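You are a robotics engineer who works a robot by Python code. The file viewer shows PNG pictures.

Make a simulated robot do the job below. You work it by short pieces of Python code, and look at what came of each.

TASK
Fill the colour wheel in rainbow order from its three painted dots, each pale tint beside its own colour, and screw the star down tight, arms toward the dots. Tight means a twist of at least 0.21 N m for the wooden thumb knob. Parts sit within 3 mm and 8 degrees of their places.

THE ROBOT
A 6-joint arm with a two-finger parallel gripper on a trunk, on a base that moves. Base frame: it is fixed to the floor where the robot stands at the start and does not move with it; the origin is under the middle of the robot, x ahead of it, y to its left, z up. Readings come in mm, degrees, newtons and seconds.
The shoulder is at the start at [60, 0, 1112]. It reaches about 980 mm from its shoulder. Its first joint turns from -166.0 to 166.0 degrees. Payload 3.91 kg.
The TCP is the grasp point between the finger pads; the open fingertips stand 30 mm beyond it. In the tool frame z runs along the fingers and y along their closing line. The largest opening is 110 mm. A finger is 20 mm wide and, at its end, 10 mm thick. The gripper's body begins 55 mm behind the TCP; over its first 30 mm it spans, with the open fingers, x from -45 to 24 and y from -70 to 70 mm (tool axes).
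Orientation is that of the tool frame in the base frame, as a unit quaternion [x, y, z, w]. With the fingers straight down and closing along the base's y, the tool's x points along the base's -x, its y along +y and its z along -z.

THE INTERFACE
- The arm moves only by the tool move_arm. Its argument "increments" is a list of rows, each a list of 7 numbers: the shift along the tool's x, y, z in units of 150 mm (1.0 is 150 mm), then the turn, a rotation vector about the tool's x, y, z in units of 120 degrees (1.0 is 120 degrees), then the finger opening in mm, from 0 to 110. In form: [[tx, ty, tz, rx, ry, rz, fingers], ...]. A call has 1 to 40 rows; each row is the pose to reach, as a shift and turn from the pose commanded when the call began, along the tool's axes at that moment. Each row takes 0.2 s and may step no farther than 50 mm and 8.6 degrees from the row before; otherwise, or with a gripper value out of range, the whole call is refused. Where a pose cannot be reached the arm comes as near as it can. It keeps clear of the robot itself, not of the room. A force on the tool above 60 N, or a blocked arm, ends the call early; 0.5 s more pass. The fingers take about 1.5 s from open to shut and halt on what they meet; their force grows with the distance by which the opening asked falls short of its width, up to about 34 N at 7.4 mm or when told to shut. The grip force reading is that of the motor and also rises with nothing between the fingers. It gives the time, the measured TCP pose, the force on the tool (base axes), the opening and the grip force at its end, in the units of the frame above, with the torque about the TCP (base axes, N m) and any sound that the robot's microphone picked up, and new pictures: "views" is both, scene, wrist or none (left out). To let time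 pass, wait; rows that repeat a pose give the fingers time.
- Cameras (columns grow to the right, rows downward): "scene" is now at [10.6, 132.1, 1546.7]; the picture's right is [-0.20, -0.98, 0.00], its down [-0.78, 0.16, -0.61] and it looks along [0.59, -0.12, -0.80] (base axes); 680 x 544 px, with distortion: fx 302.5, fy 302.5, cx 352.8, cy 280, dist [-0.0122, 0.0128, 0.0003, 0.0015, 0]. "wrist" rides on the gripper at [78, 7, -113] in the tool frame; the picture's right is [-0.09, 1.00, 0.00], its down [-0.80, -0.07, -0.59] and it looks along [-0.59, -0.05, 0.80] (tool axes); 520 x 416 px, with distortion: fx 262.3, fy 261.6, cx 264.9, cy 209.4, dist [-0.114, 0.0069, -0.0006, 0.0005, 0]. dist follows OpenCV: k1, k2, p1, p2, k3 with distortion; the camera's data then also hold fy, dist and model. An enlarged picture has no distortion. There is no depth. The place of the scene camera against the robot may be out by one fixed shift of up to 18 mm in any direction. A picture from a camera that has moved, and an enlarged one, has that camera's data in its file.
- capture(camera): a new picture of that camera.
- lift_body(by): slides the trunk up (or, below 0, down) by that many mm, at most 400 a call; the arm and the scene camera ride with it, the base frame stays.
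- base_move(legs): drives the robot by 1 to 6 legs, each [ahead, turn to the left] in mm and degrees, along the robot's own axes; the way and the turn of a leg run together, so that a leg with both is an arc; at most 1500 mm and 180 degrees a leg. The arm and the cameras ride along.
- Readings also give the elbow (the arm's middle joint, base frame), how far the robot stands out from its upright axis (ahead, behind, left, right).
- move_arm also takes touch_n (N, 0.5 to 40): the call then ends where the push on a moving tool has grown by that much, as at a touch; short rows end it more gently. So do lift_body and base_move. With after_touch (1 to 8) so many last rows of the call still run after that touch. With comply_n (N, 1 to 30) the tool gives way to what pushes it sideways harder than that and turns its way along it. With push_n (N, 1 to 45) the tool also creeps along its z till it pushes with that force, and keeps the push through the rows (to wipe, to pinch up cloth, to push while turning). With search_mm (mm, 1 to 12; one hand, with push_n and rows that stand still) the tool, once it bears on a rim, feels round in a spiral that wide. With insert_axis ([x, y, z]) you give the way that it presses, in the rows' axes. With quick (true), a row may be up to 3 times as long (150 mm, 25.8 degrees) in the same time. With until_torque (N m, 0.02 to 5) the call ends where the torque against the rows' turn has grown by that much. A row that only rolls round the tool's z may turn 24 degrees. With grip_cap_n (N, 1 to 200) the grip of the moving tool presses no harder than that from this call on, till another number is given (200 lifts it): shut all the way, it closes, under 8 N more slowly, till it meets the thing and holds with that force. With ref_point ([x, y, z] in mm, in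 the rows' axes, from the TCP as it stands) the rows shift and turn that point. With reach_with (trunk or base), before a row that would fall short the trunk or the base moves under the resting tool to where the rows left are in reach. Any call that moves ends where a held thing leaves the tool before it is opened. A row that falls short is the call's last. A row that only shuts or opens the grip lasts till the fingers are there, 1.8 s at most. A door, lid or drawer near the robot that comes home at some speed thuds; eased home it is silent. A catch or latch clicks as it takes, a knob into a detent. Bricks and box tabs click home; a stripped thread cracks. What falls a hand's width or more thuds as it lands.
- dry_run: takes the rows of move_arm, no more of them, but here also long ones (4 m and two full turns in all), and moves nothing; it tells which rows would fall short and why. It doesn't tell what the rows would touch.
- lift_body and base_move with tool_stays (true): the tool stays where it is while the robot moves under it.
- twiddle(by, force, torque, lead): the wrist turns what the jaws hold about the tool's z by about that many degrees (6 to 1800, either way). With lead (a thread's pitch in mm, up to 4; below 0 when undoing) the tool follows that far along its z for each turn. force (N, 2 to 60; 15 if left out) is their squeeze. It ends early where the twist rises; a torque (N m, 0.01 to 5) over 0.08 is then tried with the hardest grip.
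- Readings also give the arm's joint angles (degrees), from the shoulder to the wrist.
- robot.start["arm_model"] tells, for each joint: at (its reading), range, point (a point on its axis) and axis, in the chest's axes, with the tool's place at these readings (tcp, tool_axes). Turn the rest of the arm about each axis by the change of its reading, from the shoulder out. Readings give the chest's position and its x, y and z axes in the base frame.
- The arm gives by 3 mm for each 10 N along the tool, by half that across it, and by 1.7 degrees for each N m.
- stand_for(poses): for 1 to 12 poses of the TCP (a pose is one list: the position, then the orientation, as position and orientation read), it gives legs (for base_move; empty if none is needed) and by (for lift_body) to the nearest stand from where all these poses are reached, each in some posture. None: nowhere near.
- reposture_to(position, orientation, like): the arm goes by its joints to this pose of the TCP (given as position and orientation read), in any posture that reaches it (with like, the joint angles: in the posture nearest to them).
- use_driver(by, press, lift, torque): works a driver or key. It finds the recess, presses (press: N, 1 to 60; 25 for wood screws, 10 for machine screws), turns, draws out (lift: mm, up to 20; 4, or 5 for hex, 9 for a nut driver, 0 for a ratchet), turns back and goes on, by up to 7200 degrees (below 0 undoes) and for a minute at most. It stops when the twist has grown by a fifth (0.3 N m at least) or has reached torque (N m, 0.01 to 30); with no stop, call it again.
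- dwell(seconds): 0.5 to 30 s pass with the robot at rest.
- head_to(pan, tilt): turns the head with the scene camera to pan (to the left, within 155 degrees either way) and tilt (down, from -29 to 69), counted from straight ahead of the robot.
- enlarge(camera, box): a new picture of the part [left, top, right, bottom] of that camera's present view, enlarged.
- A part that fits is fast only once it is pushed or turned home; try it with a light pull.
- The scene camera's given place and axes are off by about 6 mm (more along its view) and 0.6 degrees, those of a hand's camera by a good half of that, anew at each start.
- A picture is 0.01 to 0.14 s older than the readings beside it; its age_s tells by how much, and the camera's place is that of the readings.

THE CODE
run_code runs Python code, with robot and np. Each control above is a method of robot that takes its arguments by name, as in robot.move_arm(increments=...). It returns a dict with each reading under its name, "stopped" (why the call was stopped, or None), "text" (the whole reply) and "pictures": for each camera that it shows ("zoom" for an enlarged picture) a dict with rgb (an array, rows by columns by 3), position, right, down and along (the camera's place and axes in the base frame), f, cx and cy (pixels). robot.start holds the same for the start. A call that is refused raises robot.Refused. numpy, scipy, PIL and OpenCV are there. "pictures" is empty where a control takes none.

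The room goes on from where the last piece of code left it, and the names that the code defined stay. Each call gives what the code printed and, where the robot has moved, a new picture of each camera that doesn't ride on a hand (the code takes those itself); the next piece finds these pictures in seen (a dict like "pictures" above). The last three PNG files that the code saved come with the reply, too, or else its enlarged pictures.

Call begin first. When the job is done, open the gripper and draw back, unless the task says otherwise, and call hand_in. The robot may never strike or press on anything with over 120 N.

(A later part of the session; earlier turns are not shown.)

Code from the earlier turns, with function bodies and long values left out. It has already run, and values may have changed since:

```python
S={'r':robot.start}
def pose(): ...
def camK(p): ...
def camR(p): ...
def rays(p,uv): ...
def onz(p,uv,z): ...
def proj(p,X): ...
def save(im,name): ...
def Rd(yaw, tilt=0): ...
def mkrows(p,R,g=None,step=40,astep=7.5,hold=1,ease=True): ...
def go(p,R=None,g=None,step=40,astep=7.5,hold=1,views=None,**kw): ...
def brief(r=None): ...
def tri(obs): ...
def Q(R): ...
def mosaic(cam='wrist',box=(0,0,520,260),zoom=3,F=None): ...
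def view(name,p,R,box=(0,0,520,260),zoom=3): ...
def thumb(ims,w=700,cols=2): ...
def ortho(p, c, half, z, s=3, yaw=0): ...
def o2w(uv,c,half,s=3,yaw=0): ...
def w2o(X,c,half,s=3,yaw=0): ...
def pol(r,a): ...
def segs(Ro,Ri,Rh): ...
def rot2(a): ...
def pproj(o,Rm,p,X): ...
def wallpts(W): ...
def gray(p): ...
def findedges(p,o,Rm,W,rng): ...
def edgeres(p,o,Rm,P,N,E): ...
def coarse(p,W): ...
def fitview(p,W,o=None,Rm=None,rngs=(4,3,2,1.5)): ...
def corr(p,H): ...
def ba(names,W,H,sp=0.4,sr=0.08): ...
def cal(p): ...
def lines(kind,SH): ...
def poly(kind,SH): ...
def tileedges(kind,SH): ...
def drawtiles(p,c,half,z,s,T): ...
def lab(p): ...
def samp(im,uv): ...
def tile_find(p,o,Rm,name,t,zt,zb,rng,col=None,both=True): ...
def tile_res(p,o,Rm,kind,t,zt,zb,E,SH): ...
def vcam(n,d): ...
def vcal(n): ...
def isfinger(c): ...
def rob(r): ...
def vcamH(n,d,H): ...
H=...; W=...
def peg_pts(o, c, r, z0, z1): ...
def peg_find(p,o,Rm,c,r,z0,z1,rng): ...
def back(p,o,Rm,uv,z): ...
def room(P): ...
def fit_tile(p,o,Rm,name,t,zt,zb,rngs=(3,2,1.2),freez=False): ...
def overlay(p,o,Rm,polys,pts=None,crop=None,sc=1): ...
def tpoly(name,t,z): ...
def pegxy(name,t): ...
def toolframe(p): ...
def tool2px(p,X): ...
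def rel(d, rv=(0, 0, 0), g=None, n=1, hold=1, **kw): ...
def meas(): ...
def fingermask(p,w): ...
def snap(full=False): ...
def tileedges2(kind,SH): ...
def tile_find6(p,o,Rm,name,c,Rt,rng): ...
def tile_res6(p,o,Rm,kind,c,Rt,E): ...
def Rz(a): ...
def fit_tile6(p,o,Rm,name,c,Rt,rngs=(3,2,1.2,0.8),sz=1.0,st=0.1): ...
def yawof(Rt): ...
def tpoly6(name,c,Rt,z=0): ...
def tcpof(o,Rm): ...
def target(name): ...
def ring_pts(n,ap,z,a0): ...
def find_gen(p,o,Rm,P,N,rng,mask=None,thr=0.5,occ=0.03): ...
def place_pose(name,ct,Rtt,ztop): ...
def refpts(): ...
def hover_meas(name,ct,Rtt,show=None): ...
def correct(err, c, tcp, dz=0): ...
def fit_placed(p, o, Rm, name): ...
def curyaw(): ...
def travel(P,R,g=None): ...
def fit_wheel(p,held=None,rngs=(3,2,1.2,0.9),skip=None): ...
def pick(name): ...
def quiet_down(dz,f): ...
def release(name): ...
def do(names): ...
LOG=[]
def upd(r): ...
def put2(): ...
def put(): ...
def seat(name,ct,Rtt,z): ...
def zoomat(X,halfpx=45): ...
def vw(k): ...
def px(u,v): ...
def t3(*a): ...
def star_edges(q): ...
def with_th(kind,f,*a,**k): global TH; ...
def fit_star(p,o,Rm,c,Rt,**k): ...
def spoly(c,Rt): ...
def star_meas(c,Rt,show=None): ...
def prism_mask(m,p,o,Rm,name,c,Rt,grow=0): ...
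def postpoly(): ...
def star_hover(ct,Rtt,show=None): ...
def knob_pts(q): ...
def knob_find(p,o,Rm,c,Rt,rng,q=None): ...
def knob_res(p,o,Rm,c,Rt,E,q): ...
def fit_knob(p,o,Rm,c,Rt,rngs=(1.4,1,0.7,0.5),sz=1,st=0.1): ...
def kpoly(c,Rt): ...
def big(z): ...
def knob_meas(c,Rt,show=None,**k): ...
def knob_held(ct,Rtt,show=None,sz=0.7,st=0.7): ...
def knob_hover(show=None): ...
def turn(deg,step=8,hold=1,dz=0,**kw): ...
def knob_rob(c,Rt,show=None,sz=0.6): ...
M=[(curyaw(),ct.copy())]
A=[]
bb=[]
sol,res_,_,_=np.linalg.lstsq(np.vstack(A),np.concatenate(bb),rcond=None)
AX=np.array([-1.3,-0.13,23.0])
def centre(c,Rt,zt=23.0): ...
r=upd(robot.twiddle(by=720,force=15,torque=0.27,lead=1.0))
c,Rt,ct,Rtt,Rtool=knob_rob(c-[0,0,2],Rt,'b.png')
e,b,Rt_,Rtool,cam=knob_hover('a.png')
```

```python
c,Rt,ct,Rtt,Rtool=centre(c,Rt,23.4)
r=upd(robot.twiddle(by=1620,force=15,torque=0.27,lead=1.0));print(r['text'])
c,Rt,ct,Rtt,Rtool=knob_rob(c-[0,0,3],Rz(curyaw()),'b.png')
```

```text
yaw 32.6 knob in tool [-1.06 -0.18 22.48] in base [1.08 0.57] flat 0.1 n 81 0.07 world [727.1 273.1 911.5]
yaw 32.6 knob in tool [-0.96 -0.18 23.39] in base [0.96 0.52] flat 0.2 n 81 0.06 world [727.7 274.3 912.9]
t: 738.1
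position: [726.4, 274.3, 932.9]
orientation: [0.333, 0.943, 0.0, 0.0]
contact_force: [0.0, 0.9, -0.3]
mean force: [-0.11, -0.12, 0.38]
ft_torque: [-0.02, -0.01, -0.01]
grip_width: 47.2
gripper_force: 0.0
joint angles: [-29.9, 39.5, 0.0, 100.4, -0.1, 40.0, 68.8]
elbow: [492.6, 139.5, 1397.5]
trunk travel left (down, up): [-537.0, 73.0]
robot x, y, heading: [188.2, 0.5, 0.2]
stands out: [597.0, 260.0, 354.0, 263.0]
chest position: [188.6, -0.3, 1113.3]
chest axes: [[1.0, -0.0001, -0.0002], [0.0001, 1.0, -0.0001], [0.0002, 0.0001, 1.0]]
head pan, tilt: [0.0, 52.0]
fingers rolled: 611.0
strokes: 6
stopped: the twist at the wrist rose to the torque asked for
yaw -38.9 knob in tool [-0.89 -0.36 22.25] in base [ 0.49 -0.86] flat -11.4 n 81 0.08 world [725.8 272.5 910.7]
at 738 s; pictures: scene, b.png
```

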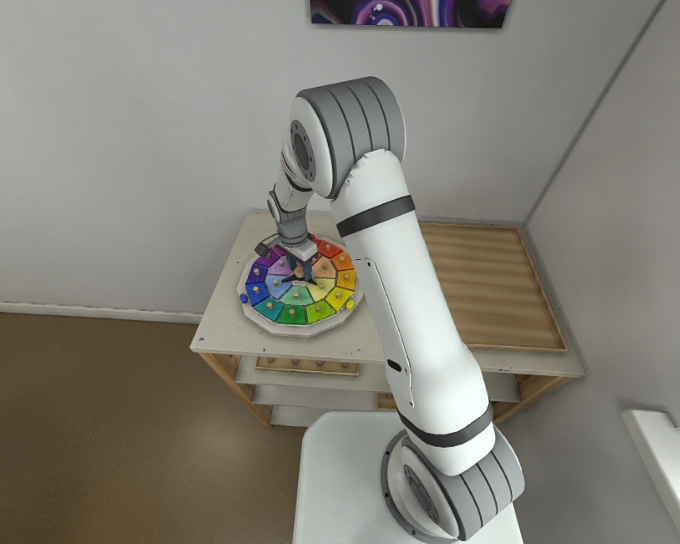

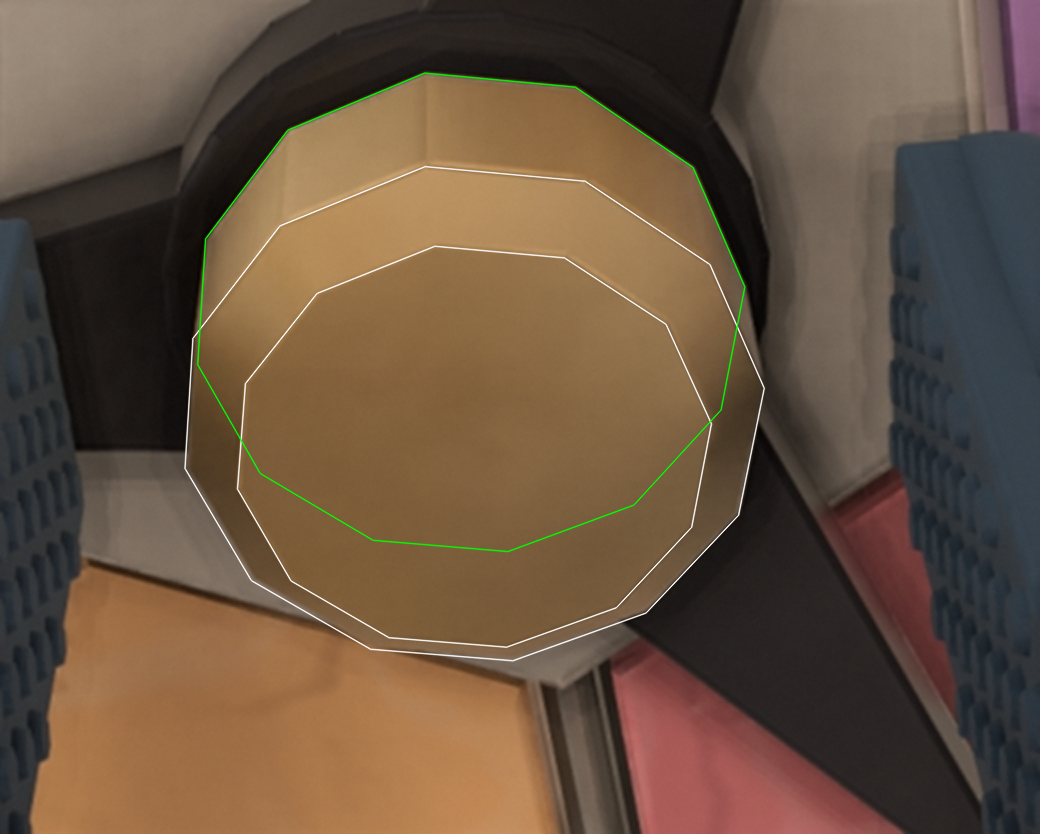

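```python
S['g']=44
c,Rt,ct,Rtt,Rtool=centre(c,Rt,23.3)
a0=yawof(Rt)
def tq(n=5):
    Tz=[];F=[]
    for i in range(n):
        r=upd(robot.dwell(seconds=0.5));Tz.append(r['ft_torque'][2]);F.append(r['mean force'])
    return np.mean(Tz),np.mean(F,0)
print('free',tq())
r=rel([0,0,0],g=0,hold=2,grip_cap_n=200);brief()
print('gripped',tq())
for i in range(12):
    r=upd(robot.move_arm(increments=[[0,0,0,0,0,0.75/120,0]]*2))
    t_,F=tq(4)
    c,Rt,ct,Rtt,Rtool=knob_rob(c,Rt)
    print(i,'Tz',round(t_,3),'F',F.round(1),'knob turned',round(a0-yawof(Rt),2),'w',S['r']['grip_width'])
    if abs(t_)>0.25: break
```

```text
yaw -38.9 knob in tool [-0.89 -0.39 22.23] in base [ 0.46 -0.87] flat -11.7 n 81 0.08 world [725.8 272.5 910.7]
yaw -50.4 knob in tool [-1.55  0.19 23.54] in base [ 1.17 -1.13] flat -0.2 n 81 0.06 world [725.6 272.3 909.9]
free (np.float64(0.001999999999999999), array([-0.01 , -0.078, -0.01 ]))
t 742.5 pos [724.4 273.8 934.4] rpy [ -0.05   0.1  -50.41] F [-0.3, 0.4, 1.5] T [0.04, -0.07, 0.01] w 29.8 gf 34.3 J [-29.9, 39.4, 0.0, 100.4, -0.1, 40.2, 80.3] stop None
gripped (np.float64(-0.01), array([0.702, 0.7  , 1.328]))
yaw -50.9 knob in tool [-1.51 -0.23 23.72] in base [ 0.84 -1.31] flat -0.1 n 63 0.07 world [725.9 273.  909.5]
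0 Tz 0.073 F [-0.5 -0.1  0.8] knob turned 0.39 w 29.8
yaw -51.8 knob in tool [-1.51 -0.23 23.71] in base [ 0.78 -1.34] flat -0.2 n 64 0.08 world [727.2 273.5 910.1]
1 Tz 0.085 F [-0.5 -0.2  0.7] knob turned 1.37 w 29.8
yaw -52.7 knob in tool [-1.48 -0.24 23.67] in base [ 0.75 -1.37] flat 0.0 n 63 0.08 world [725.8 272.7 909.9]
2 Tz 0.09 F [-0.5 -0.2  0.7] knob turned 2.08 w 29.8
yaw -53.1 knob in tool [-1.49 -0.23 23.66] in base [ 0.74 -1.37] flat -0.1 n 64 0.08 world [727.3 272.2 909.6]
3 Tz 0.075 F [-0.5  2.7  0.4] knob turned 2.5 w 29.8
yaw -54.0 knob in tool [-1.54 -0.21 23.79] in base [ 0.74 -1.37] flat 0.1 n 63 0.08 world [725.7 273.2 909.7]
4 Tz 0.095 F [-0.3 -0.2  0.8] knob turned 3.26 w 29.8
yaw -55.0 knob in tool [-1.49 -0.23 23.62] in base [ 0.71 -1.39] flat -0.1 n 63 0.09 world [726.8 270.6 911.2]
5 Tz 0.103 F [-0.3 -0.3  0.5] knob turned 4.47 w 29.8
yaw -55.4 knob in tool [-1.51 -0.21 23.76] in base [ 0.74 -1.4 ] flat 0.3 n 64 0.09 world [727.3 273.1 910.7]
6 Tz 0.082 F [-0.2 -0.1  0.7] knob turned 4.52 w 29.8
yaw -56.3 knob in tool [-1.5  -0.22 23.69] in base [ 0.66 -1.37] flat -0.1 n 63 0.07 world [726.1 272.7 911.2]
7 Tz 0.103 F [ 2.5 -0.3  0.7] knob turned 5.82 w 29.8
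yaw -57.2 knob in tool [-1.47 -0.24 23.64] in base [ 0.61 -1.42] flat 0.0 n 63 0.09 world [726.3 271.3 910.7]
8 Tz 0.078 F [-1.1 -0.6 -3.4] knob turned 6.59 w 29.8
yaw -57.6 knob in tool [-1.52 -0.24 23.72] in base [ 0.58 -1.46] flat -0.0 n 62 0.08 world [726.5 271.8 911.4]
9 Tz 0.085 F [-1.9 -0.7 -3.4] knob turned 7.05 w 29.8
yaw -58.4 knob in tool [-1.47 -0.24 23.64] in base [ 0.54 -1.39] flat -0.5 n 63 0.07 world [726.2 272.6 910.1]
10 Tz 0.092 F [-1.6 -0.7 -3.4] knob turned 8.27 w 29.8
yaw -59.3 knob in tool [-1.47 -0.24 23.65] in base [ 0.54 -1.4 ] flat -0.2 n 63 0.08 world [725.9 272.7 909.7]
11 Tz 0.078 F [-1.4 -0.6 -0.4] knob turned 8.93 w 29.8
at 776 s; pictures: scene, 1753_zoom.png, 1760_zoom.png, 1767_zoom.png
```

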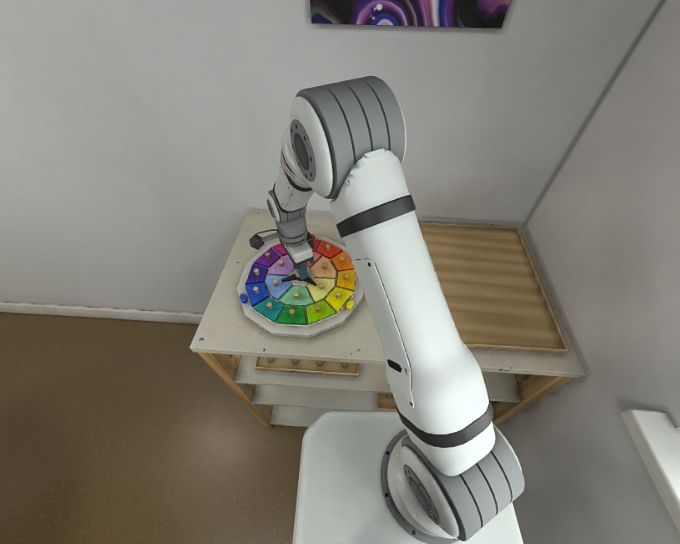

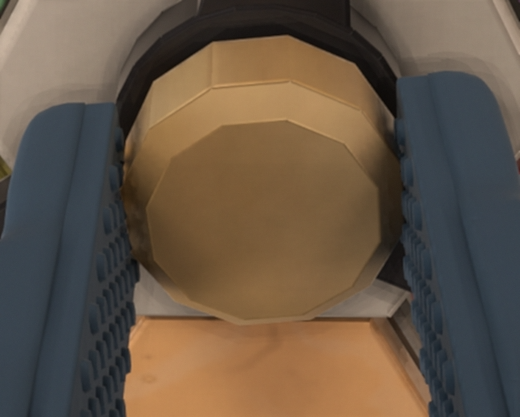

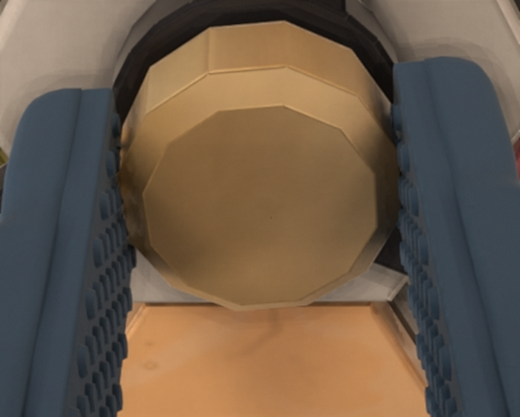

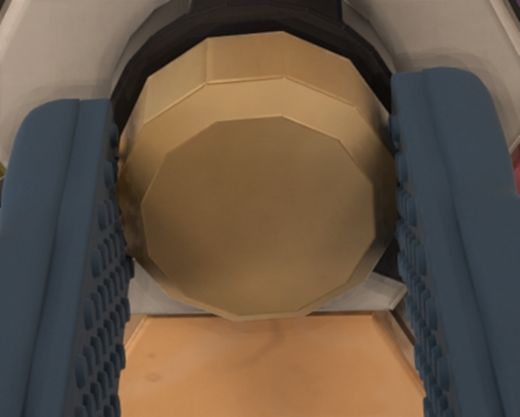

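```python
S['g']=0
tot=0
for i in range(14):
    rows=[[0,0,0,0,0,k*1.0/120,0] for k in range(1,5)]
    r=upd(robot.move_arm(increments=rows,until_torque=0.2));tot+=4
    t1=r['ft_torque'][2];st=r['stopped']
    t_,F=tq(3)
    print(i,'yaw',round(curyaw(),1),'Tz end',t1,'rest',round(t_,3),'F',F.round(1),'w',S['r']['grip_width'],st)
    if abs(t_)>0.25 or st: break
c,Rt,ct,Rtt,Rtool=knob_rob(c,Rz(curyaw()))
e,b,Rt_,Rtool,cam=knob_hover('a.png')
```

```text
0 yaw -59.6 Tz end -0.05 rest -0.023 F [-0.5  0.1  0.7] w 29.8 stopped in row 3: the torque grew by the amount asked; the commanded pose is now the measured one
yaw -59.6 knob in tool [-1.49 -0.24 23.57] in base [ 0.53 -1.49] flat -1.0 n 61 0.09 world [726.  271.8 909.2]
 knob: wheel n=35 dx=[ 0.15  1.82  1.35  0.11 -0.1   0.12] sd=[0.15 0.14 0.06]; bottom z=899.4 tilt=[-0.1  -0.11] tooltilt=[-0.07  0.07] err=[0.06 0.63] star off=[-0.56  0.21] z=897.6 n=8
at 778 s; pictures: scene, a.png
```

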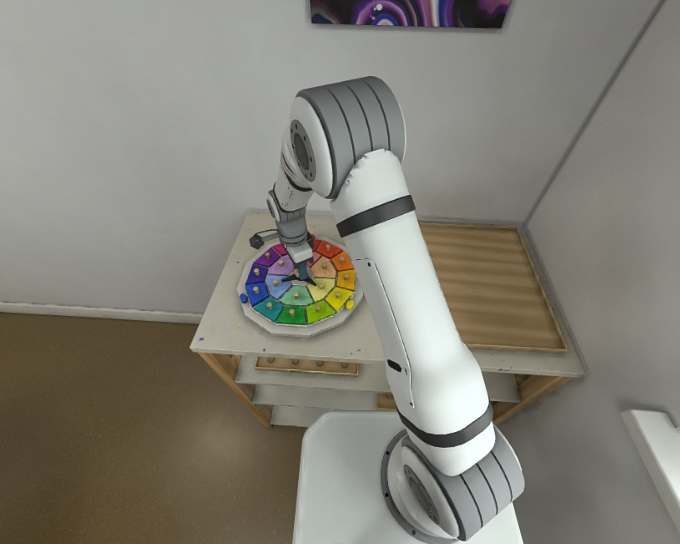

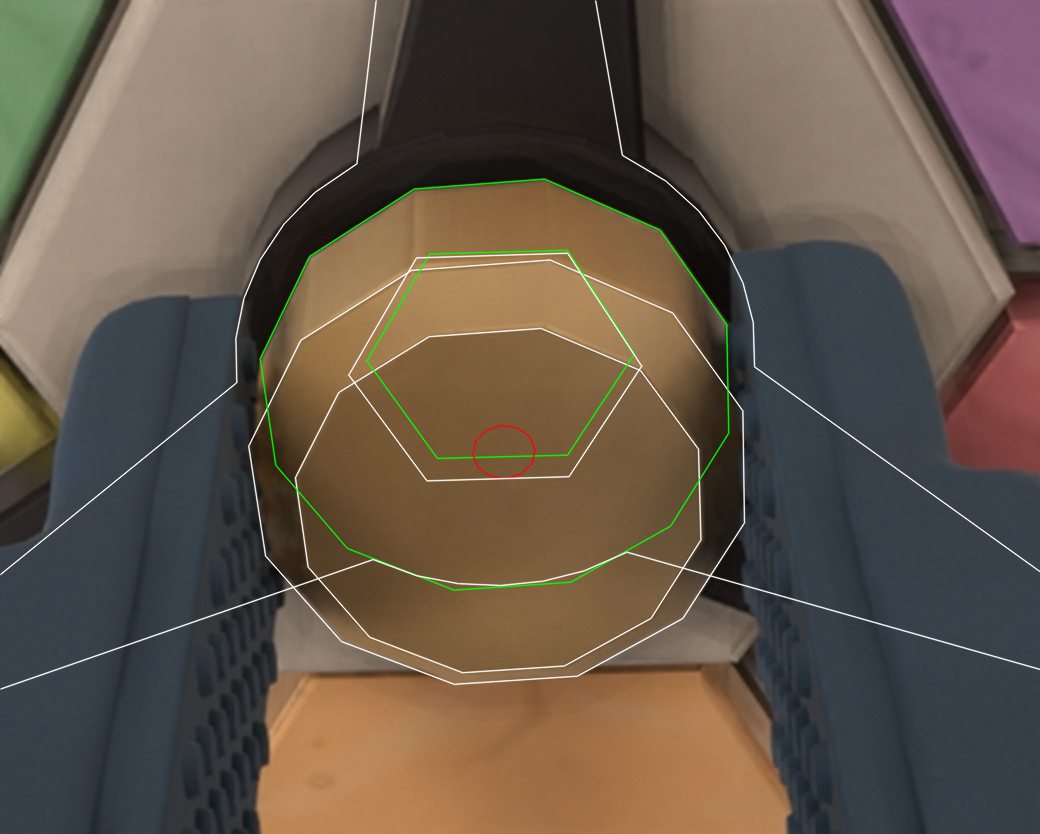

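```python
rel([0,0,0],g=46,hold=1)
rel([0,0,40],n=3,hold=1,g=90)
def star_check(show=None,yaw0=None):
    p=snap(True);o,Rm=corr(p,H)
    m=p['mask'].copy();prism_mask(m,p,o,Rm,'star',np.r_[W[:2],897.5],Rz(W[3]));q=dict(p);q['mask']=m
    o,Rm,E,res,x,sd=fit_wheel(q)
    m=p['mask'].copy();prism_mask(m,p,o,Rm,'knob',np.r_[W[:2],914],np.eye(3));q=dict(p);q['mask']=m
    best=None
    for a in (0,-3,-6,-9,3):
        f=fit_star(q,o,Rm,np.r_[W[:2],897.3],Rz(W[3]+a),rngs=(2,1.2,0.7),sz=0.7,st=0.3);n=(np.abs(f[3])<0.2).sum()
        if best is None or n>best[0]:best=(n,f)
    cs,Rs,Es,rs=best[1]
    print('wheel dx',x.round(2),'star off',(cs[:2]-W[:2]).round(2),'z',cs[2].round(1),'angle',round(yawof(Rs)-W[3],2),'n',best[0])
    ck,Rk,Ek,rk=None,None,None,None;bk=None
    for a in range(0,30,6):
        f=fit_knob(p,o,Rm,np.r_[W[:2],910],Rz(a),rngs=(1.6,1,0.6),sz=0.8);n=(np.abs(f[3])<0.2).sum()
        if bk is None or n>bk[0]:bk=(n,f)
    ck,Rk=bk[1][:2];print('knob',ck.round(2),'flat angle',round(yawof(Rk)%30,2),'n',bk[0])
    if show: save(overlay(p,o,Rm,spoly(cs,Rs)+kpoly(ck,Rk),crop=(p['cx']-450,p['cy']-620,p['cx']+450,p['cy']+50)),show)
    return cs,Rs,ck,Rk
go([770,272,965],Rd(-3.6,0),hold=3)
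cs,Rs,ck,Rk=star_check('a.png')
go([680,277,965],Rd(-3.6,-35),hold=3);brief()
z=zoomat([W[0],W[1],900],45);save(big(z)['rgb'],'b.png')
```

```text
wheel dx [-1.65  1.01  0.25  0.09  0.01  0.07] star off [ 0.96 -0.51] z 895.3 angle -4.87 n 56
knob [726.78 274.03 909.8 ] flat angle 29.68 n 53
t 785.9 pos [681.1 276.9 965.2] rpy [  0.1  -34.69  -3.39] F [0.1, -0.2, 0.9] T [-0.02, 0.0, -0.04] w 90.1 gf 0.0 J [-41.8, 28.3, 0.0, 124.7, -88.2, 23.6, 127.5] stop None
at 786 s; pictures: scene, a.png, b.png
```

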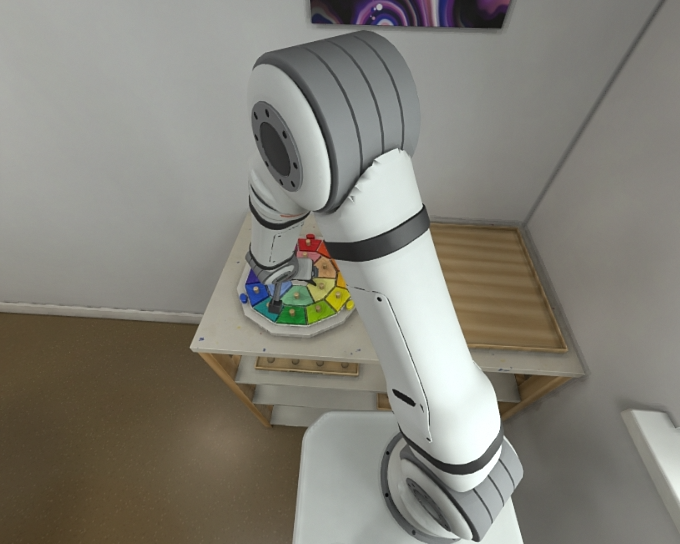

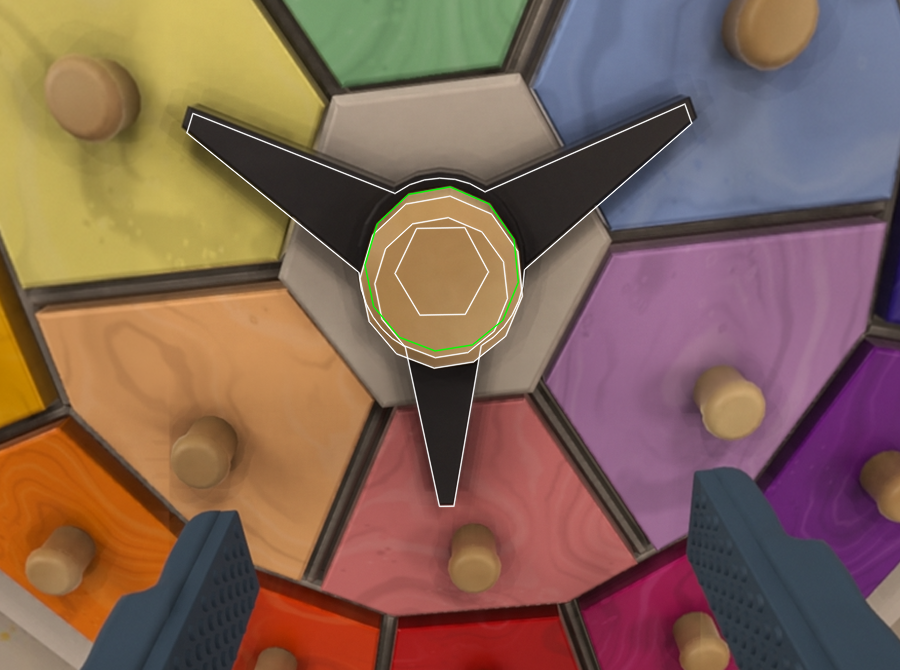

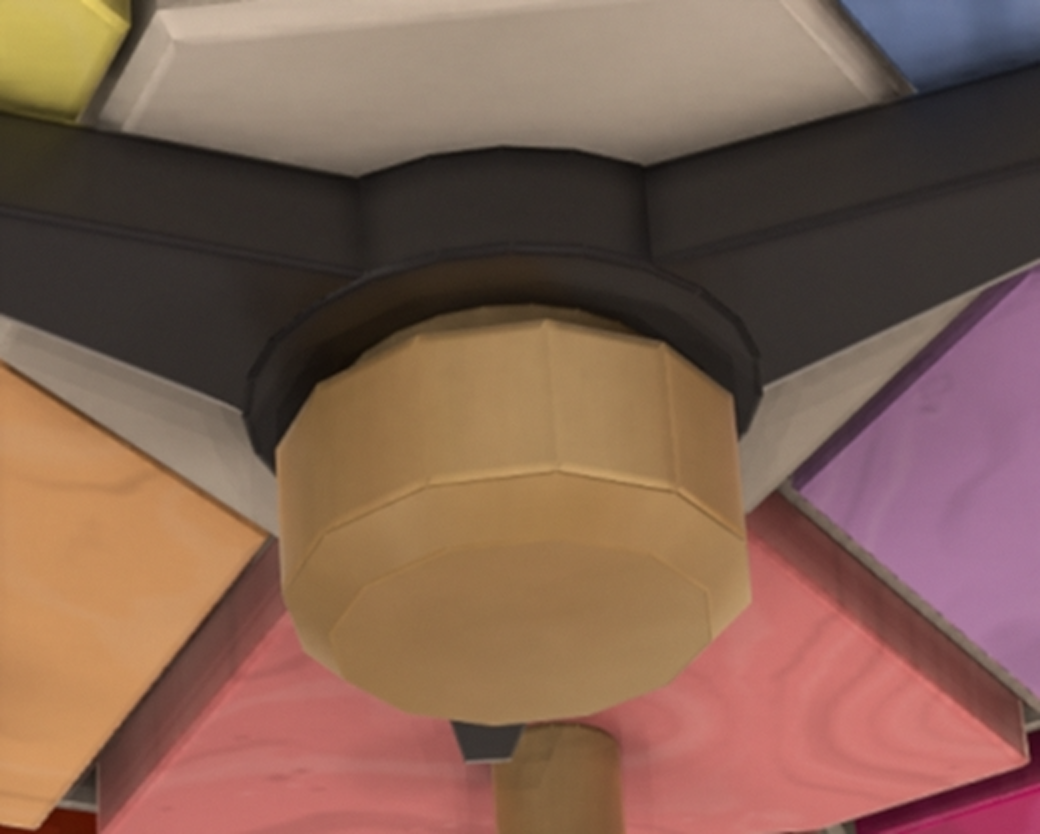

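```python
go([740,274,985],Rd(-3.6,0),step=15,astep=4,hold=1);brief()
go(np.r_[W[:2],950],Rd(-0.3),g=44,hold=2);brief()
c=np.r_[W[:2],910];Rt=Rz(-0.3)
c,Rt,ct,Rtt,Rtool=knob_rob(c,Rt)
r=rel(Rtool@(ct-np.r_[AX[:2],26]),n=3,hold=2,touch_n=5)
c,Rt,ct,Rtt,Rtool=centre(c,Rt,23.3)
r=rel([0,0,0],g=0,hold=2,grip_cap_n=200);brief()
def series(n=8):
    o=[]
    for i in range(n):
        r=upd(robot.move_arm(increments=[[0,0,0,0,0,0,0]]));o.append((r['t'],r['ft_torque'][2]))
    return o
print(series(3))
c,Rt,ct,Rtt,Rtool=knob_rob(c,Rt);a0=yawof(Rt)
r=upd(robot.move_arm(increments=[[0,0,0,0,0,0.6/120,0]]));print(r['t'],r['ft_torque'][2],series(12))
c,Rt,ct,Rtt,Rtool=knob_rob(c,Rt);print(a0-yawof(Rt))
```

```text
t 788.5 pos [739.8 275.  984.3] rpy [-0.11 -0.23 -3.67] F [-0.2, -0.4, 0.4] T [-0.01, 0.02, 0.0] w 90.1 gf 0.1 J [-29.3, 36.0, 0.0, 96.8, -0.4, 47.2, 33.3] stop None
t 789.7 pos [724.9 275.3 953. ] rpy [ 0.   -0.23 -0.23] F [0.0, 0.5, -0.6] T [0.01, 0.01, 0.02] w 43.9 gf 0.1 J [-29.9, 37.5, 0.0, 100.4, -0.1, 42.0, 30.2] stop None
yaw -0.2 knob in tool [-2.38  0.02 42.66] in base [ 2.49 -0.04] flat -0.6 n 75 0.05 world [727.6 273.2 910.2]
yaw -0.2 knob in tool [-0.54  0.82 24.82] in base [0.6  0.81] flat -0.7 n 78 0.05 world [726.9 274.1 909. ]
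yaw -1.1 knob in tool [-0.58 -0.12 23.58] in base [ 0.66 -0.15] flat 0.3 n 81 0.06 world [725.9 274.2 910.3]
yaw -0.9 knob in tool [-1.26 -0.19 23.02] in base [ 1.33 -0.21] flat 0.1 n 81 0.05 world [727.5 272.8 910.2]
t 793.6 pos [726.1 275.5 933.3] rpy [ 0.    0.   -0.92] F [0.1, -0.9, 1.3] T [0.01, 0.01, 0.01] w 29.8 gf 33.9 J [-29.9, 39.5, 0.0, 100.4, -0.1, 40.0, 31.0] stop None
[(793.9, 0.03), (794.2, -0.02), (794.5, 0.03)]
yaw -0.9 knob in tool [-0.92 -0.16 22.37] in base [ 0.98 -0.18] flat 0.2 n 63 0.08 world [727.3 272.9 910.5]
795.0 0.09 [(795.2, 0.06), (795.5, 0.17), (795.8, 0.0), (796.1, 0.0), (796.4, 0.01), (796.7, -0.08), (797.0, 0.03), (797.3, -0.02), (797.6, 0.01), (797.9, 0.03), (798.2, 0.0), (798.5, 0.03)]
yaw -1.6 knob in tool [-0.9  -0.17 22.4 ] in base [ 0.93 -0.2 ] flat 0.7 n 63 0.08 world [727.4 272.3 910. ]
0.19312894552227455
at 799 s; pictures: scene, 1809_zoom.png, 1815_zoom.png, 1830_zoom.png
```

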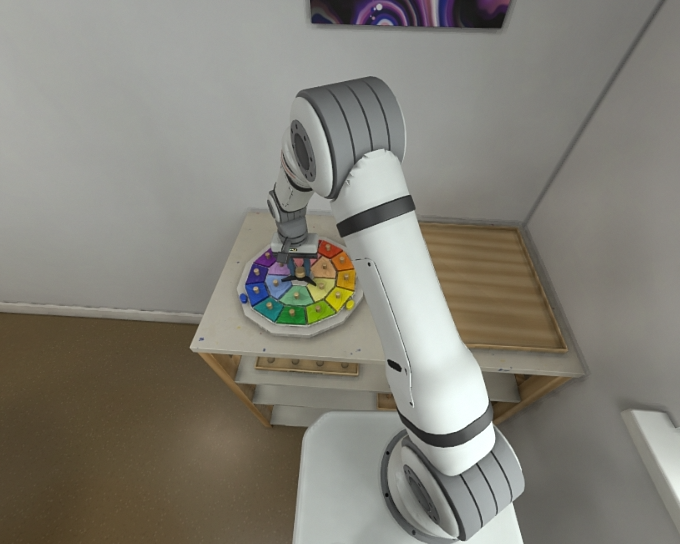

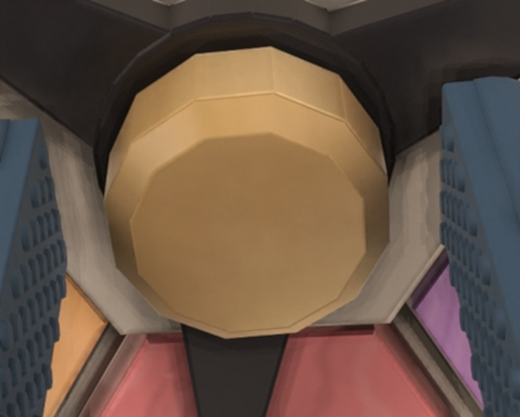

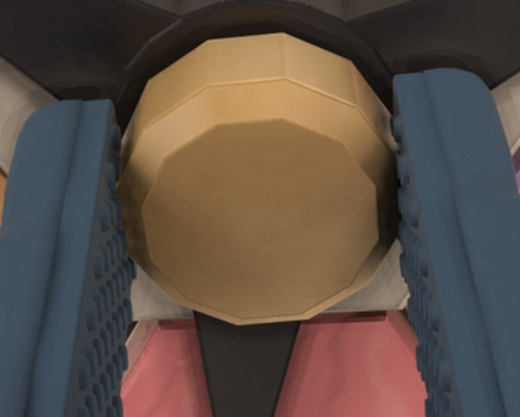

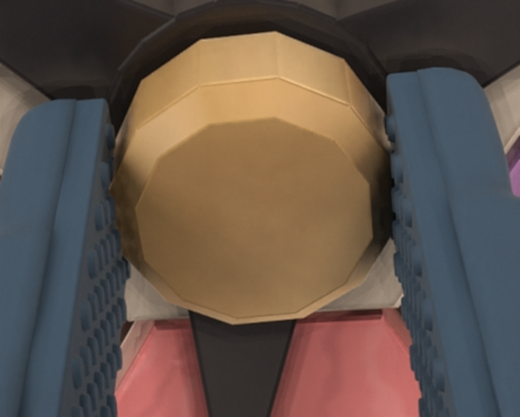

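```python
def knob_ang():
    global c,Rt,ct,Rtt,Rtool
    c,Rt,ct,Rtt,Rtool=knob_rob(c,Rt);return yawof(Rt)
a0=yawof(Rt);y0=curyaw()
for stepdeg,n in ((0.1,20),(0.25,10)):
    r=upd(robot.move_arm(increments=[[0,0,0,0,0,stepdeg*k/120,0] for k in range(1,n+1)],until_torque=0.23))
    print(stepdeg,'t',r['t'],'Tz',r['ft_torque'][2],r['stopped'],'tool turned',round(y0-curyaw(),2))
    o=[]
    for i in range(6):
        r=upd(robot.dwell(seconds=0.5));o.append(r['ft_torque'][2])
    print(o,'knob turned',round(a0-knob_ang(),2))
```

```text
0.1 t 803.8 Tz 0.06 None tool turned 1.72
yaw -3.4 knob in tool [-1.12 -0.14 22.54] in base [ 1.24 -0.17] flat 2.4 n 64 0.08 world [727.2 273.4 910.7]
[0.03, -0.01, 0.0, -0.04, -0.02, -0.02] knob turned 0.15
0.25 t 811.3 Tz 0.07 None tool turned 4.36
yaw -6.1 knob in tool [-1.22 -0.17 22.27] in base [ 1.28 -0.22] flat 4.5 n 61 0.09 world [726.5 273.5 910.7]
[0.1, 0.04, -0.01, 0.03, -0.03, -0.09] knob turned 0.67
at 814 s; pictures: scene, 1840_zoom.png, 1849_zoom.png
```

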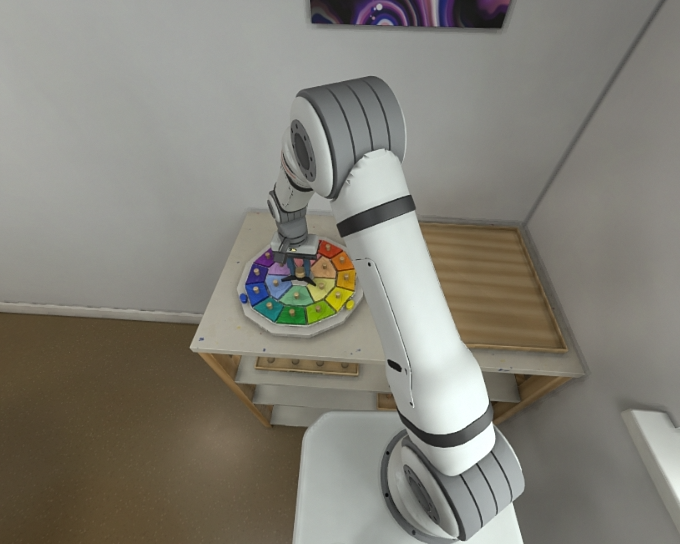

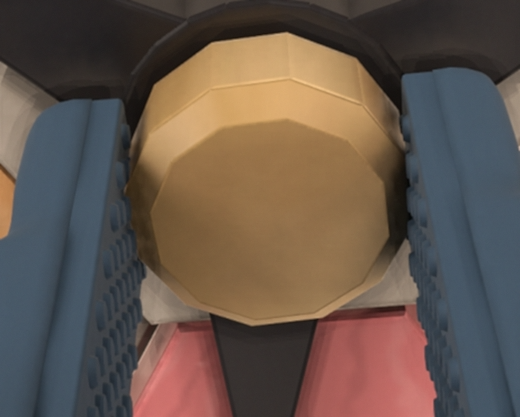

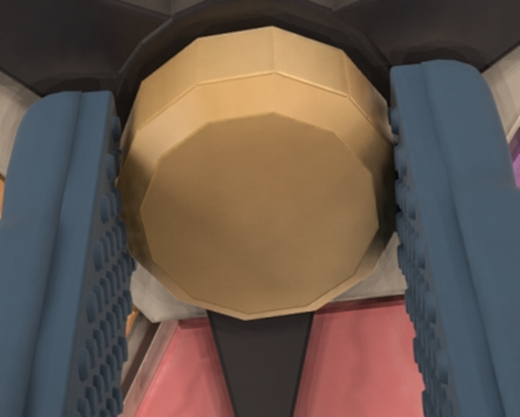

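```python
o=[]
for i in range(12):
    r=upd(robot.dwell(seconds=0.5));o.append(r['ft_torque']+r['contact_force']+r['mean force']+[r['grip_width'],r['gripper_force']])
print(np.array(o))
a0=knob_ang();y0=curyaw()
r=upd(robot.move_arm(increments=[[0,0,0,0,0,1.0*k/120,0] for k in range(1,9)],until_torque=0.25))
print(r['text']);print('tool turned',y0-curyaw(),'knob',a0-knob_ang())
```

```text
[[ 0.18 -0.02 -0.02 -2.   -1.3  -0.9  -1.22 -0.65 -0.16 29.6  34.2 ]
 [ 0.15 -0.01  0.   -1.4   0.4  -0.9  -0.59 -0.38 -0.56 29.6  34.4 ]
 [ 0.15  0.03  0.06 -1.1  -0.2  -1.   -0.95 -0.54 -0.08 29.6  33.9 ]
 [ 0.03  0.02  0.   -1.6  -0.8   0.4  -0.53 -0.69 -0.11 29.6  33.5 ]
 [ 0.07  0.02  0.   -0.8   0.2  -0.4  -1.07 -0.5  -0.56 29.6  34.2 ]
 [ 0.15  0.02  0.   -2.   -0.9  -0.2  -1.2  -0.59 -0.2  29.6  33.8 ]
 [ 0.18 -0.03 -0.01  0.   -1.1  -0.2  -1.06 -0.95 -0.38 29.6  34.3 ]
 [ 0.17 -0.05  0.02 -1.6  -1.2  -0.4  -1.47 -0.54 -0.08 29.6  34.1 ]
 [ 0.2   0.01 -0.01 -2.9  -1.1  -0.3  -1.16 -1.4   0.14 29.6  34.1 ]
 [ 0.14 -0.03 -0.03 -1.5  -0.6   0.5  -0.81 -0.87 -0.13 29.6  34.1 ]
 [ 0.18 -0.03 -0.02 -1.1  -0.9  -0.7  -1.16 -0.93 -0.12 29.6  33.9 ]
 [ 0.15  0.02  0.01 -0.9  -0.8  -0.7  -1.5  -0.84 -0.16 29.6  33.8 ]]
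yaw -6.0 knob in tool [-1.27 -0.16 22.27] in base [ 1.33 -0.14] flat 4.3 n 62 0.08 world [728.3 273.2 910.8]
t: 821.5
position: [725.9, 275.5, 933.3]
orientation: [0.067, 0.998, 0.001, 0.0]
contact_force: [-0.1, -1.5, 0.5]
ft_torque: [0.02, -0.01, -0.2]
grip_width: 29.5
gripper_force: 33.9
joint angles: [-29.8, 39.5, 0.0, 100.4, 0.0, 39.9, 37.4]
elbow: [493.5, 140.6, 1394.3]
joints allow a turn about the tool's z of: [130.0, -210.0]
trunk travel left (down, up): [-537.0, 73.0]
robot x, y, heading: [188.2, 0.5, 0.2]
stands out: [597.0, 260.0, 333.0, 263.0]
chest position: [188.5, -0.4, 1113.4]
chest axes: [[1.0, -0.0001, -0.0001], [0.0001, 1.0, 0.0], [0.0001, 0.0, 1.0]]
head pan, tilt: [0.0, 52.0]
stopped in row 3: the torque grew by the amount asked; the commanded pose is now the measured one
yaw -7.7 knob in tool [-1.19 -0.13 22.56] in base [ 1.18 -0.27] flat 5.9 n 61 0.08 world [725.7 273.6 911.2]
tool turned 1.722683653566941 knob 0.1818803042650028
at 821 s; pictures: scene, 1864_zoom.png, 1867_zoom.png
```

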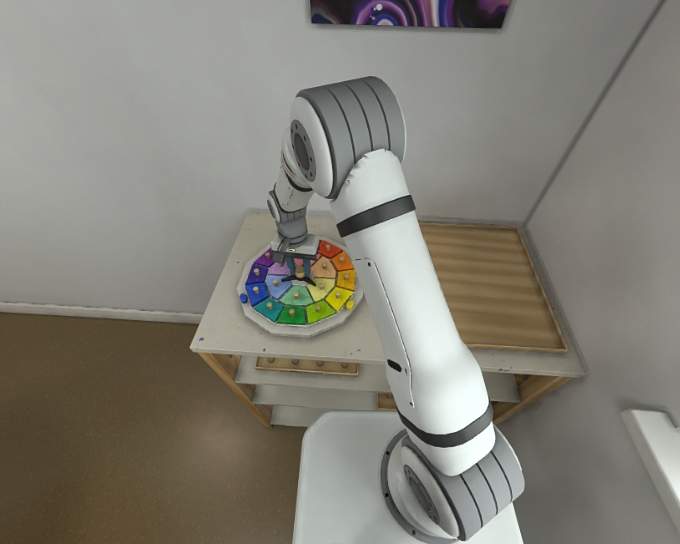

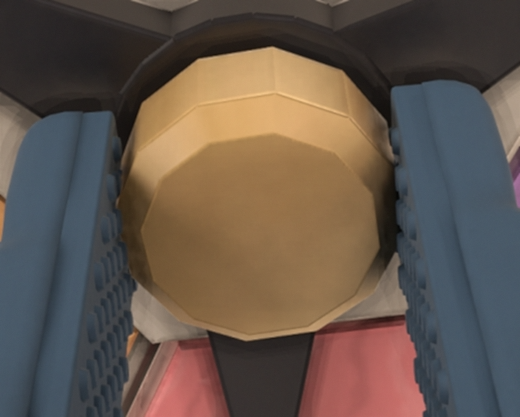

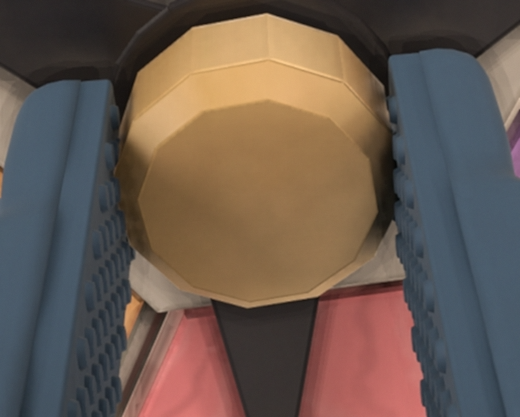

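```python
rel([0,0,0],g=44,hold=1)
fl=(yawof(Rt)-curyaw()+15)%30-15
d=-(fl-60)
rows=[[0,0,0,0,0,d*k/9/120,44] for k in range(1,10)];upd(robot.move_arm(increments=rows+rows[-1:]*2))
c,Rt,ct,Rtt,Rtool=centre(np.r_[W[:2],910],Rt,23.6)
r=rel([0,0,0],g=0,hold=2,grip_cap_n=200);brief()
def samples(n=5):
    o=[]
    for i in range(n):
        r=upd(robot.dwell(seconds=0.5));o.append(r['ft_torque'])
    return np.array(o),r
o,r=samples();print(o.T,r['mean force'])
a0=knob_ang();y0=curyaw()
for i in range(6):
    r=upd(robot.move_arm(increments=[[0,0,0,0,0,0.3/120,0]]));t1=r['ft_torque'][2]
    o,r=samples(4);a=knob_ang()
    print(i,'Tz',t1,o[:,2],'Txy',o[:,:2].mean(0).round(2),'tool',round(y0-curyaw(),2),'knob',round(a0-a,2),'w',r['grip_width'])
    if o[:,2].mean()>0.25: break
```

```text
yaw -61.8 knob in tool [-1.42 -0.76 22.19] in base [-0.09 -1.67] flat 0.1 n 81 0.07 world [725.9 272.9 908.9]
yaw -61.8 knob in tool [-0.96  0.33 22.44] in base [ 0.74 -0.71] flat -0.1 n 81 0.07 world [727.  272.3 909.7]
yaw -61.8 knob in tool [-1.81 -0.36 24.43] in base [ 0.48 -1.78] flat -0.1 n 81 0.06 world [726.2 272.6 910. ]
yaw -61.8 knob in tool [-0.91  0.08 22.98] in base [ 0.49 -0.79] flat -0.1 n 81 0.07 world [726.3 272.6 909.7]
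yaw -61.8 knob in tool [-0.87 -0.13 23.72] in base [ 0.28 -0.85] flat 0.1 n 81 0.06 world [725.6 271.9 910.3]
t 829.2 pos [726.  273.8 934.4] rpy [  0.     0.   -61.75] F [4.2, -0.7, -0.2] T [-0.07, 0.12, 0.05] w 30.0 gf 34.2 J [-29.8, 39.3, 0.0, 100.4, -0.1, 40.3, 91.6] stop None
[[-0.01 -0.02 -0.01 -0.05 -0.01]
 [-0.05 -0.08 -0.03 -0.04  0.01]
 [ 0.02  0.04  0.03  0.05  0.05]] [2.48, -0.56, 0.79]
yaw -61.8 knob in tool [-0.78 -0.22 24.21] in base [ 0.2  -0.82] flat 0.1 n 63 0.09 world [726.1 272.3 909.9]
yaw -62.1 knob in tool [-0.81 -0.24 24.27] in base [ 0.12 -0.87] flat -0.2 n 64 0.07 world [724.9 273.1 909. ]
0 Tz 0.19 [0.12 0.09 0.08 0.08] Txy [-0.  0.] tool 0.35 knob 0.64 w 30.0
yaw -62.5 knob in tool [-0.87 -0.25 24.35] in base [ 0.18 -0.9 ] flat -0.0 n 63 0.06 world [726.  273.2 910.1]
1 Tz 0.25 [0.1  0.09 0.09 0.08] Txy [-0.01  0.01] tool 0.77 knob 0.86 w 30.0
yaw -62.5 knob in tool [-0.79 -0.21 24.24] in base [ 0.19 -0.82] flat -0.1 n 63 0.08 world [726.  273.3 910.2]
2 Tz 0.05 [0.06 0.12 0.09 0.08] Txy [-0.02  0.02] tool 0.77 knob 0.95 w 30.0
yaw -62.8 knob in tool [-0.86 -0.19 24.4 ] in base [ 0.26 -0.94] flat 0.0 n 63 0.1 world [724.9 272.7 911. ]
3 Tz 0.22 [0.14 0.1  0.08 0.03] Txy [-0.03  0.02] tool 1.08 knob 1.09 w 30.0
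yaw -63.2 knob in tool [-0.8  -0.22 24.2 ] in base [ 0.21 -0.85] flat 0.1 n 63 0.09 world [727. 273. 910.]
4 Tz 0.15 [0.09 0.08 0.12 0.08] Txy [-0.02  0.  ] tool 1.43 knob 1.42 w 30.0
yaw -63.5 knob in tool [-0.87 -0.18 24.39] in base [ 0.27 -0.9 ] flat -0.6 n 63 0.09 world [726.5 272.8 910.6]
5 Tz 0.19 [0.13 0.09 0.07 0.09] Txy [-0.    0.02] tool 1.75 knob 2.36 w 30.0
at 846 s; pictures: scene, 1920_zoom.png, 1927_zoom.png, 1934_zoom.png
```

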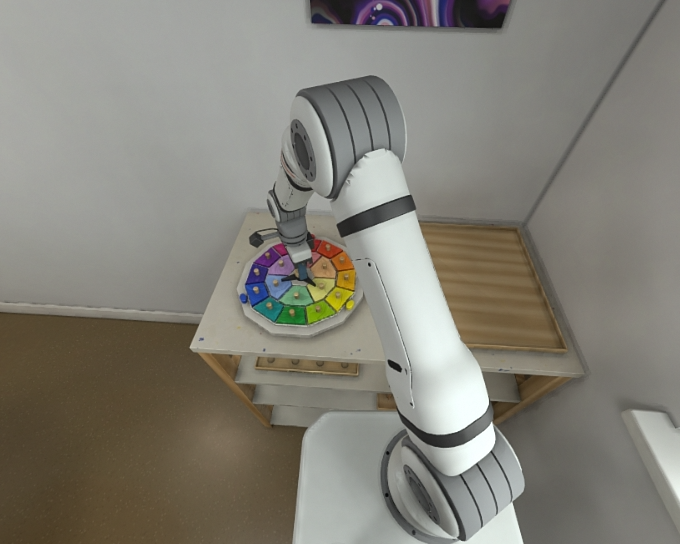

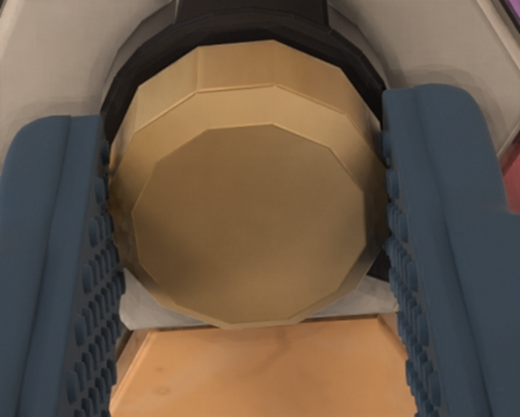

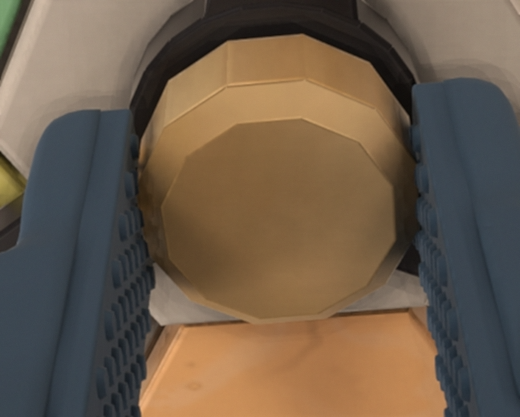

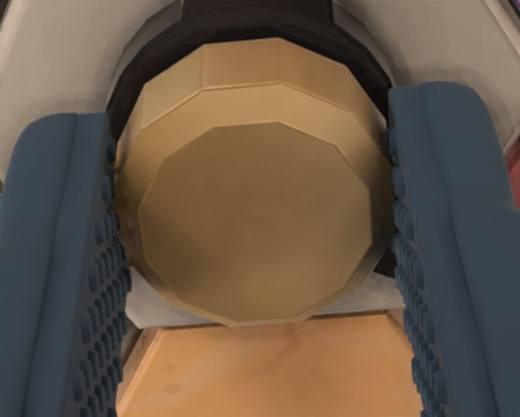

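```python
keys=set()
for t in LOG:
    for l in t.split('\n'): keys.add(l.split(':')[0])
print(keys)
a0=knob_ang()
for s in (1,5,10,20):
    upd(robot.dwell(seconds=s));o,r=samples(8);print(r['t'],o.mean(0).round(3),o.std(0).round(3),r['mean force'])
print(a0-knob_ang())
z=zoomat([W[0],W[1],900],100);save(big(z)['rgb'],'a.png')
```

```text
{"joints allow a turn about the tool's z of", 'stopped in row 9', 'stopped', 'position', 'fingers rolled', 'stopped in row 7', 'stopped in row 8', 'joint angles', 'stopped in row 4', 't', 'stopped in row 11', 'ft_torque', 'stopped in row 3', 'trunk travel left (down, up)', 'stopped in row 10', 'mean force', 'out of reach, approached as far as the arm can', 'chest position', 'head pan, tilt', 'grip_width', 'elbow', 'stands out', 'orientation', 'chest axes', 'gripper_force', 'robot x, y, heading', 'strokes', 'contact_force', 'stopped in row 5'}
yaw -63.5 knob in tool [-0.82 -0.22 24.26] in base [ 0.2  -0.88] flat 0.0 n 63 0.09 world [726.4 272.8 910.7]
851.3 [-0.021  0.014  0.061] [0.018 0.021 0.018] [2.79, -0.24, 0.89]
860.4 [-0.026 -0.008  0.066] [0.014 0.014 0.013] [2.87, -0.31, 0.6]
874.4 [-0.024 -0.011  0.056] [0.017 0.021 0.022] [2.9, -0.34, 0.46]
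898.5 [-0.014 -0.041  0.082] [0.021 0.02  0.011] [2.18, -0.37, 0.8]
yaw -63.5 knob in tool [-0.83 -0.23 24.25] in base [ 0.23 -0.88] flat -0.1 n 63 0.09 world [726.4 272.8 910.8]
0.15877331680137008
at 899 s; pictures: scene, a.png
```

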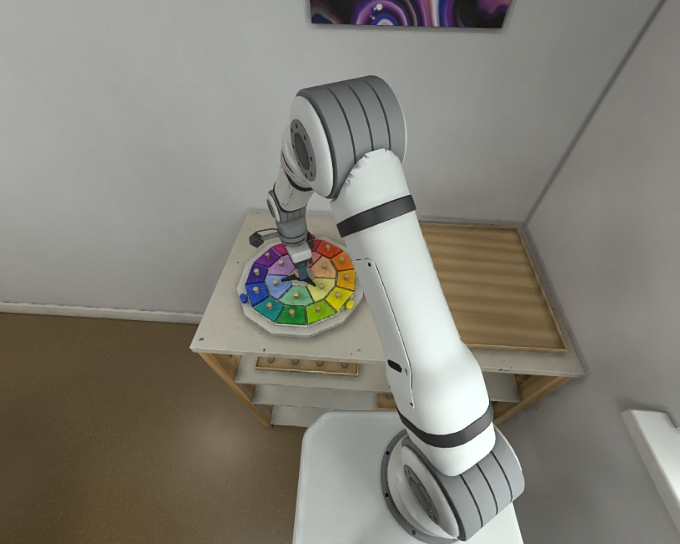

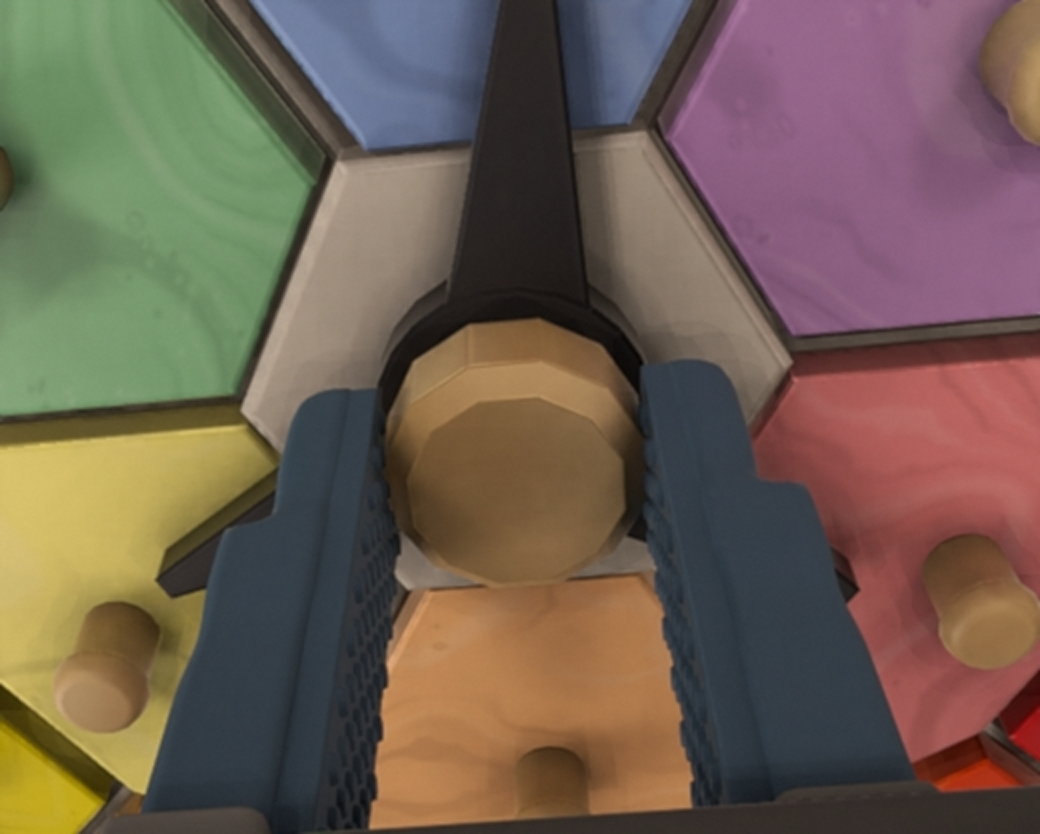

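```python
a0=knob_ang();y0=curyaw()
r=upd(robot.move_arm(increments=[[0,0,0,0,0,0.2*k/120,0] for k in range(1,16)],until_torque=0.30))
print(r['t'],r['ft_torque'],r['stopped']);o,r=samples(4);print(o[:,2]);print('tool turned',y0-curyaw(),'knob',a0-knob_ang(),r['grip_width'])
z=zoomat([W[0],W[1],900],100);save(big(z)['rgb'],'a.png')
```

```text
yaw -63.5 knob in tool [-0.8  -0.22 24.23] in base [ 0.23 -0.86] flat -0.7 n 63 0.09 world [726.4 272.8 910.8]
903.7 [-0.01, -0.12, 0.29] None
[0.11 0.08 0.04 0.05]
yaw -66.4 knob in tool [-0.79 -0.23 24.15] in base [ 0.18 -0.95] flat -0.2 n 63 0.09 world [724.4 271.5 910.8]
tool turned 2.9271076628985924 knob 2.416909322382554 30.0
at 906 s; pictures: scene, a.png
```

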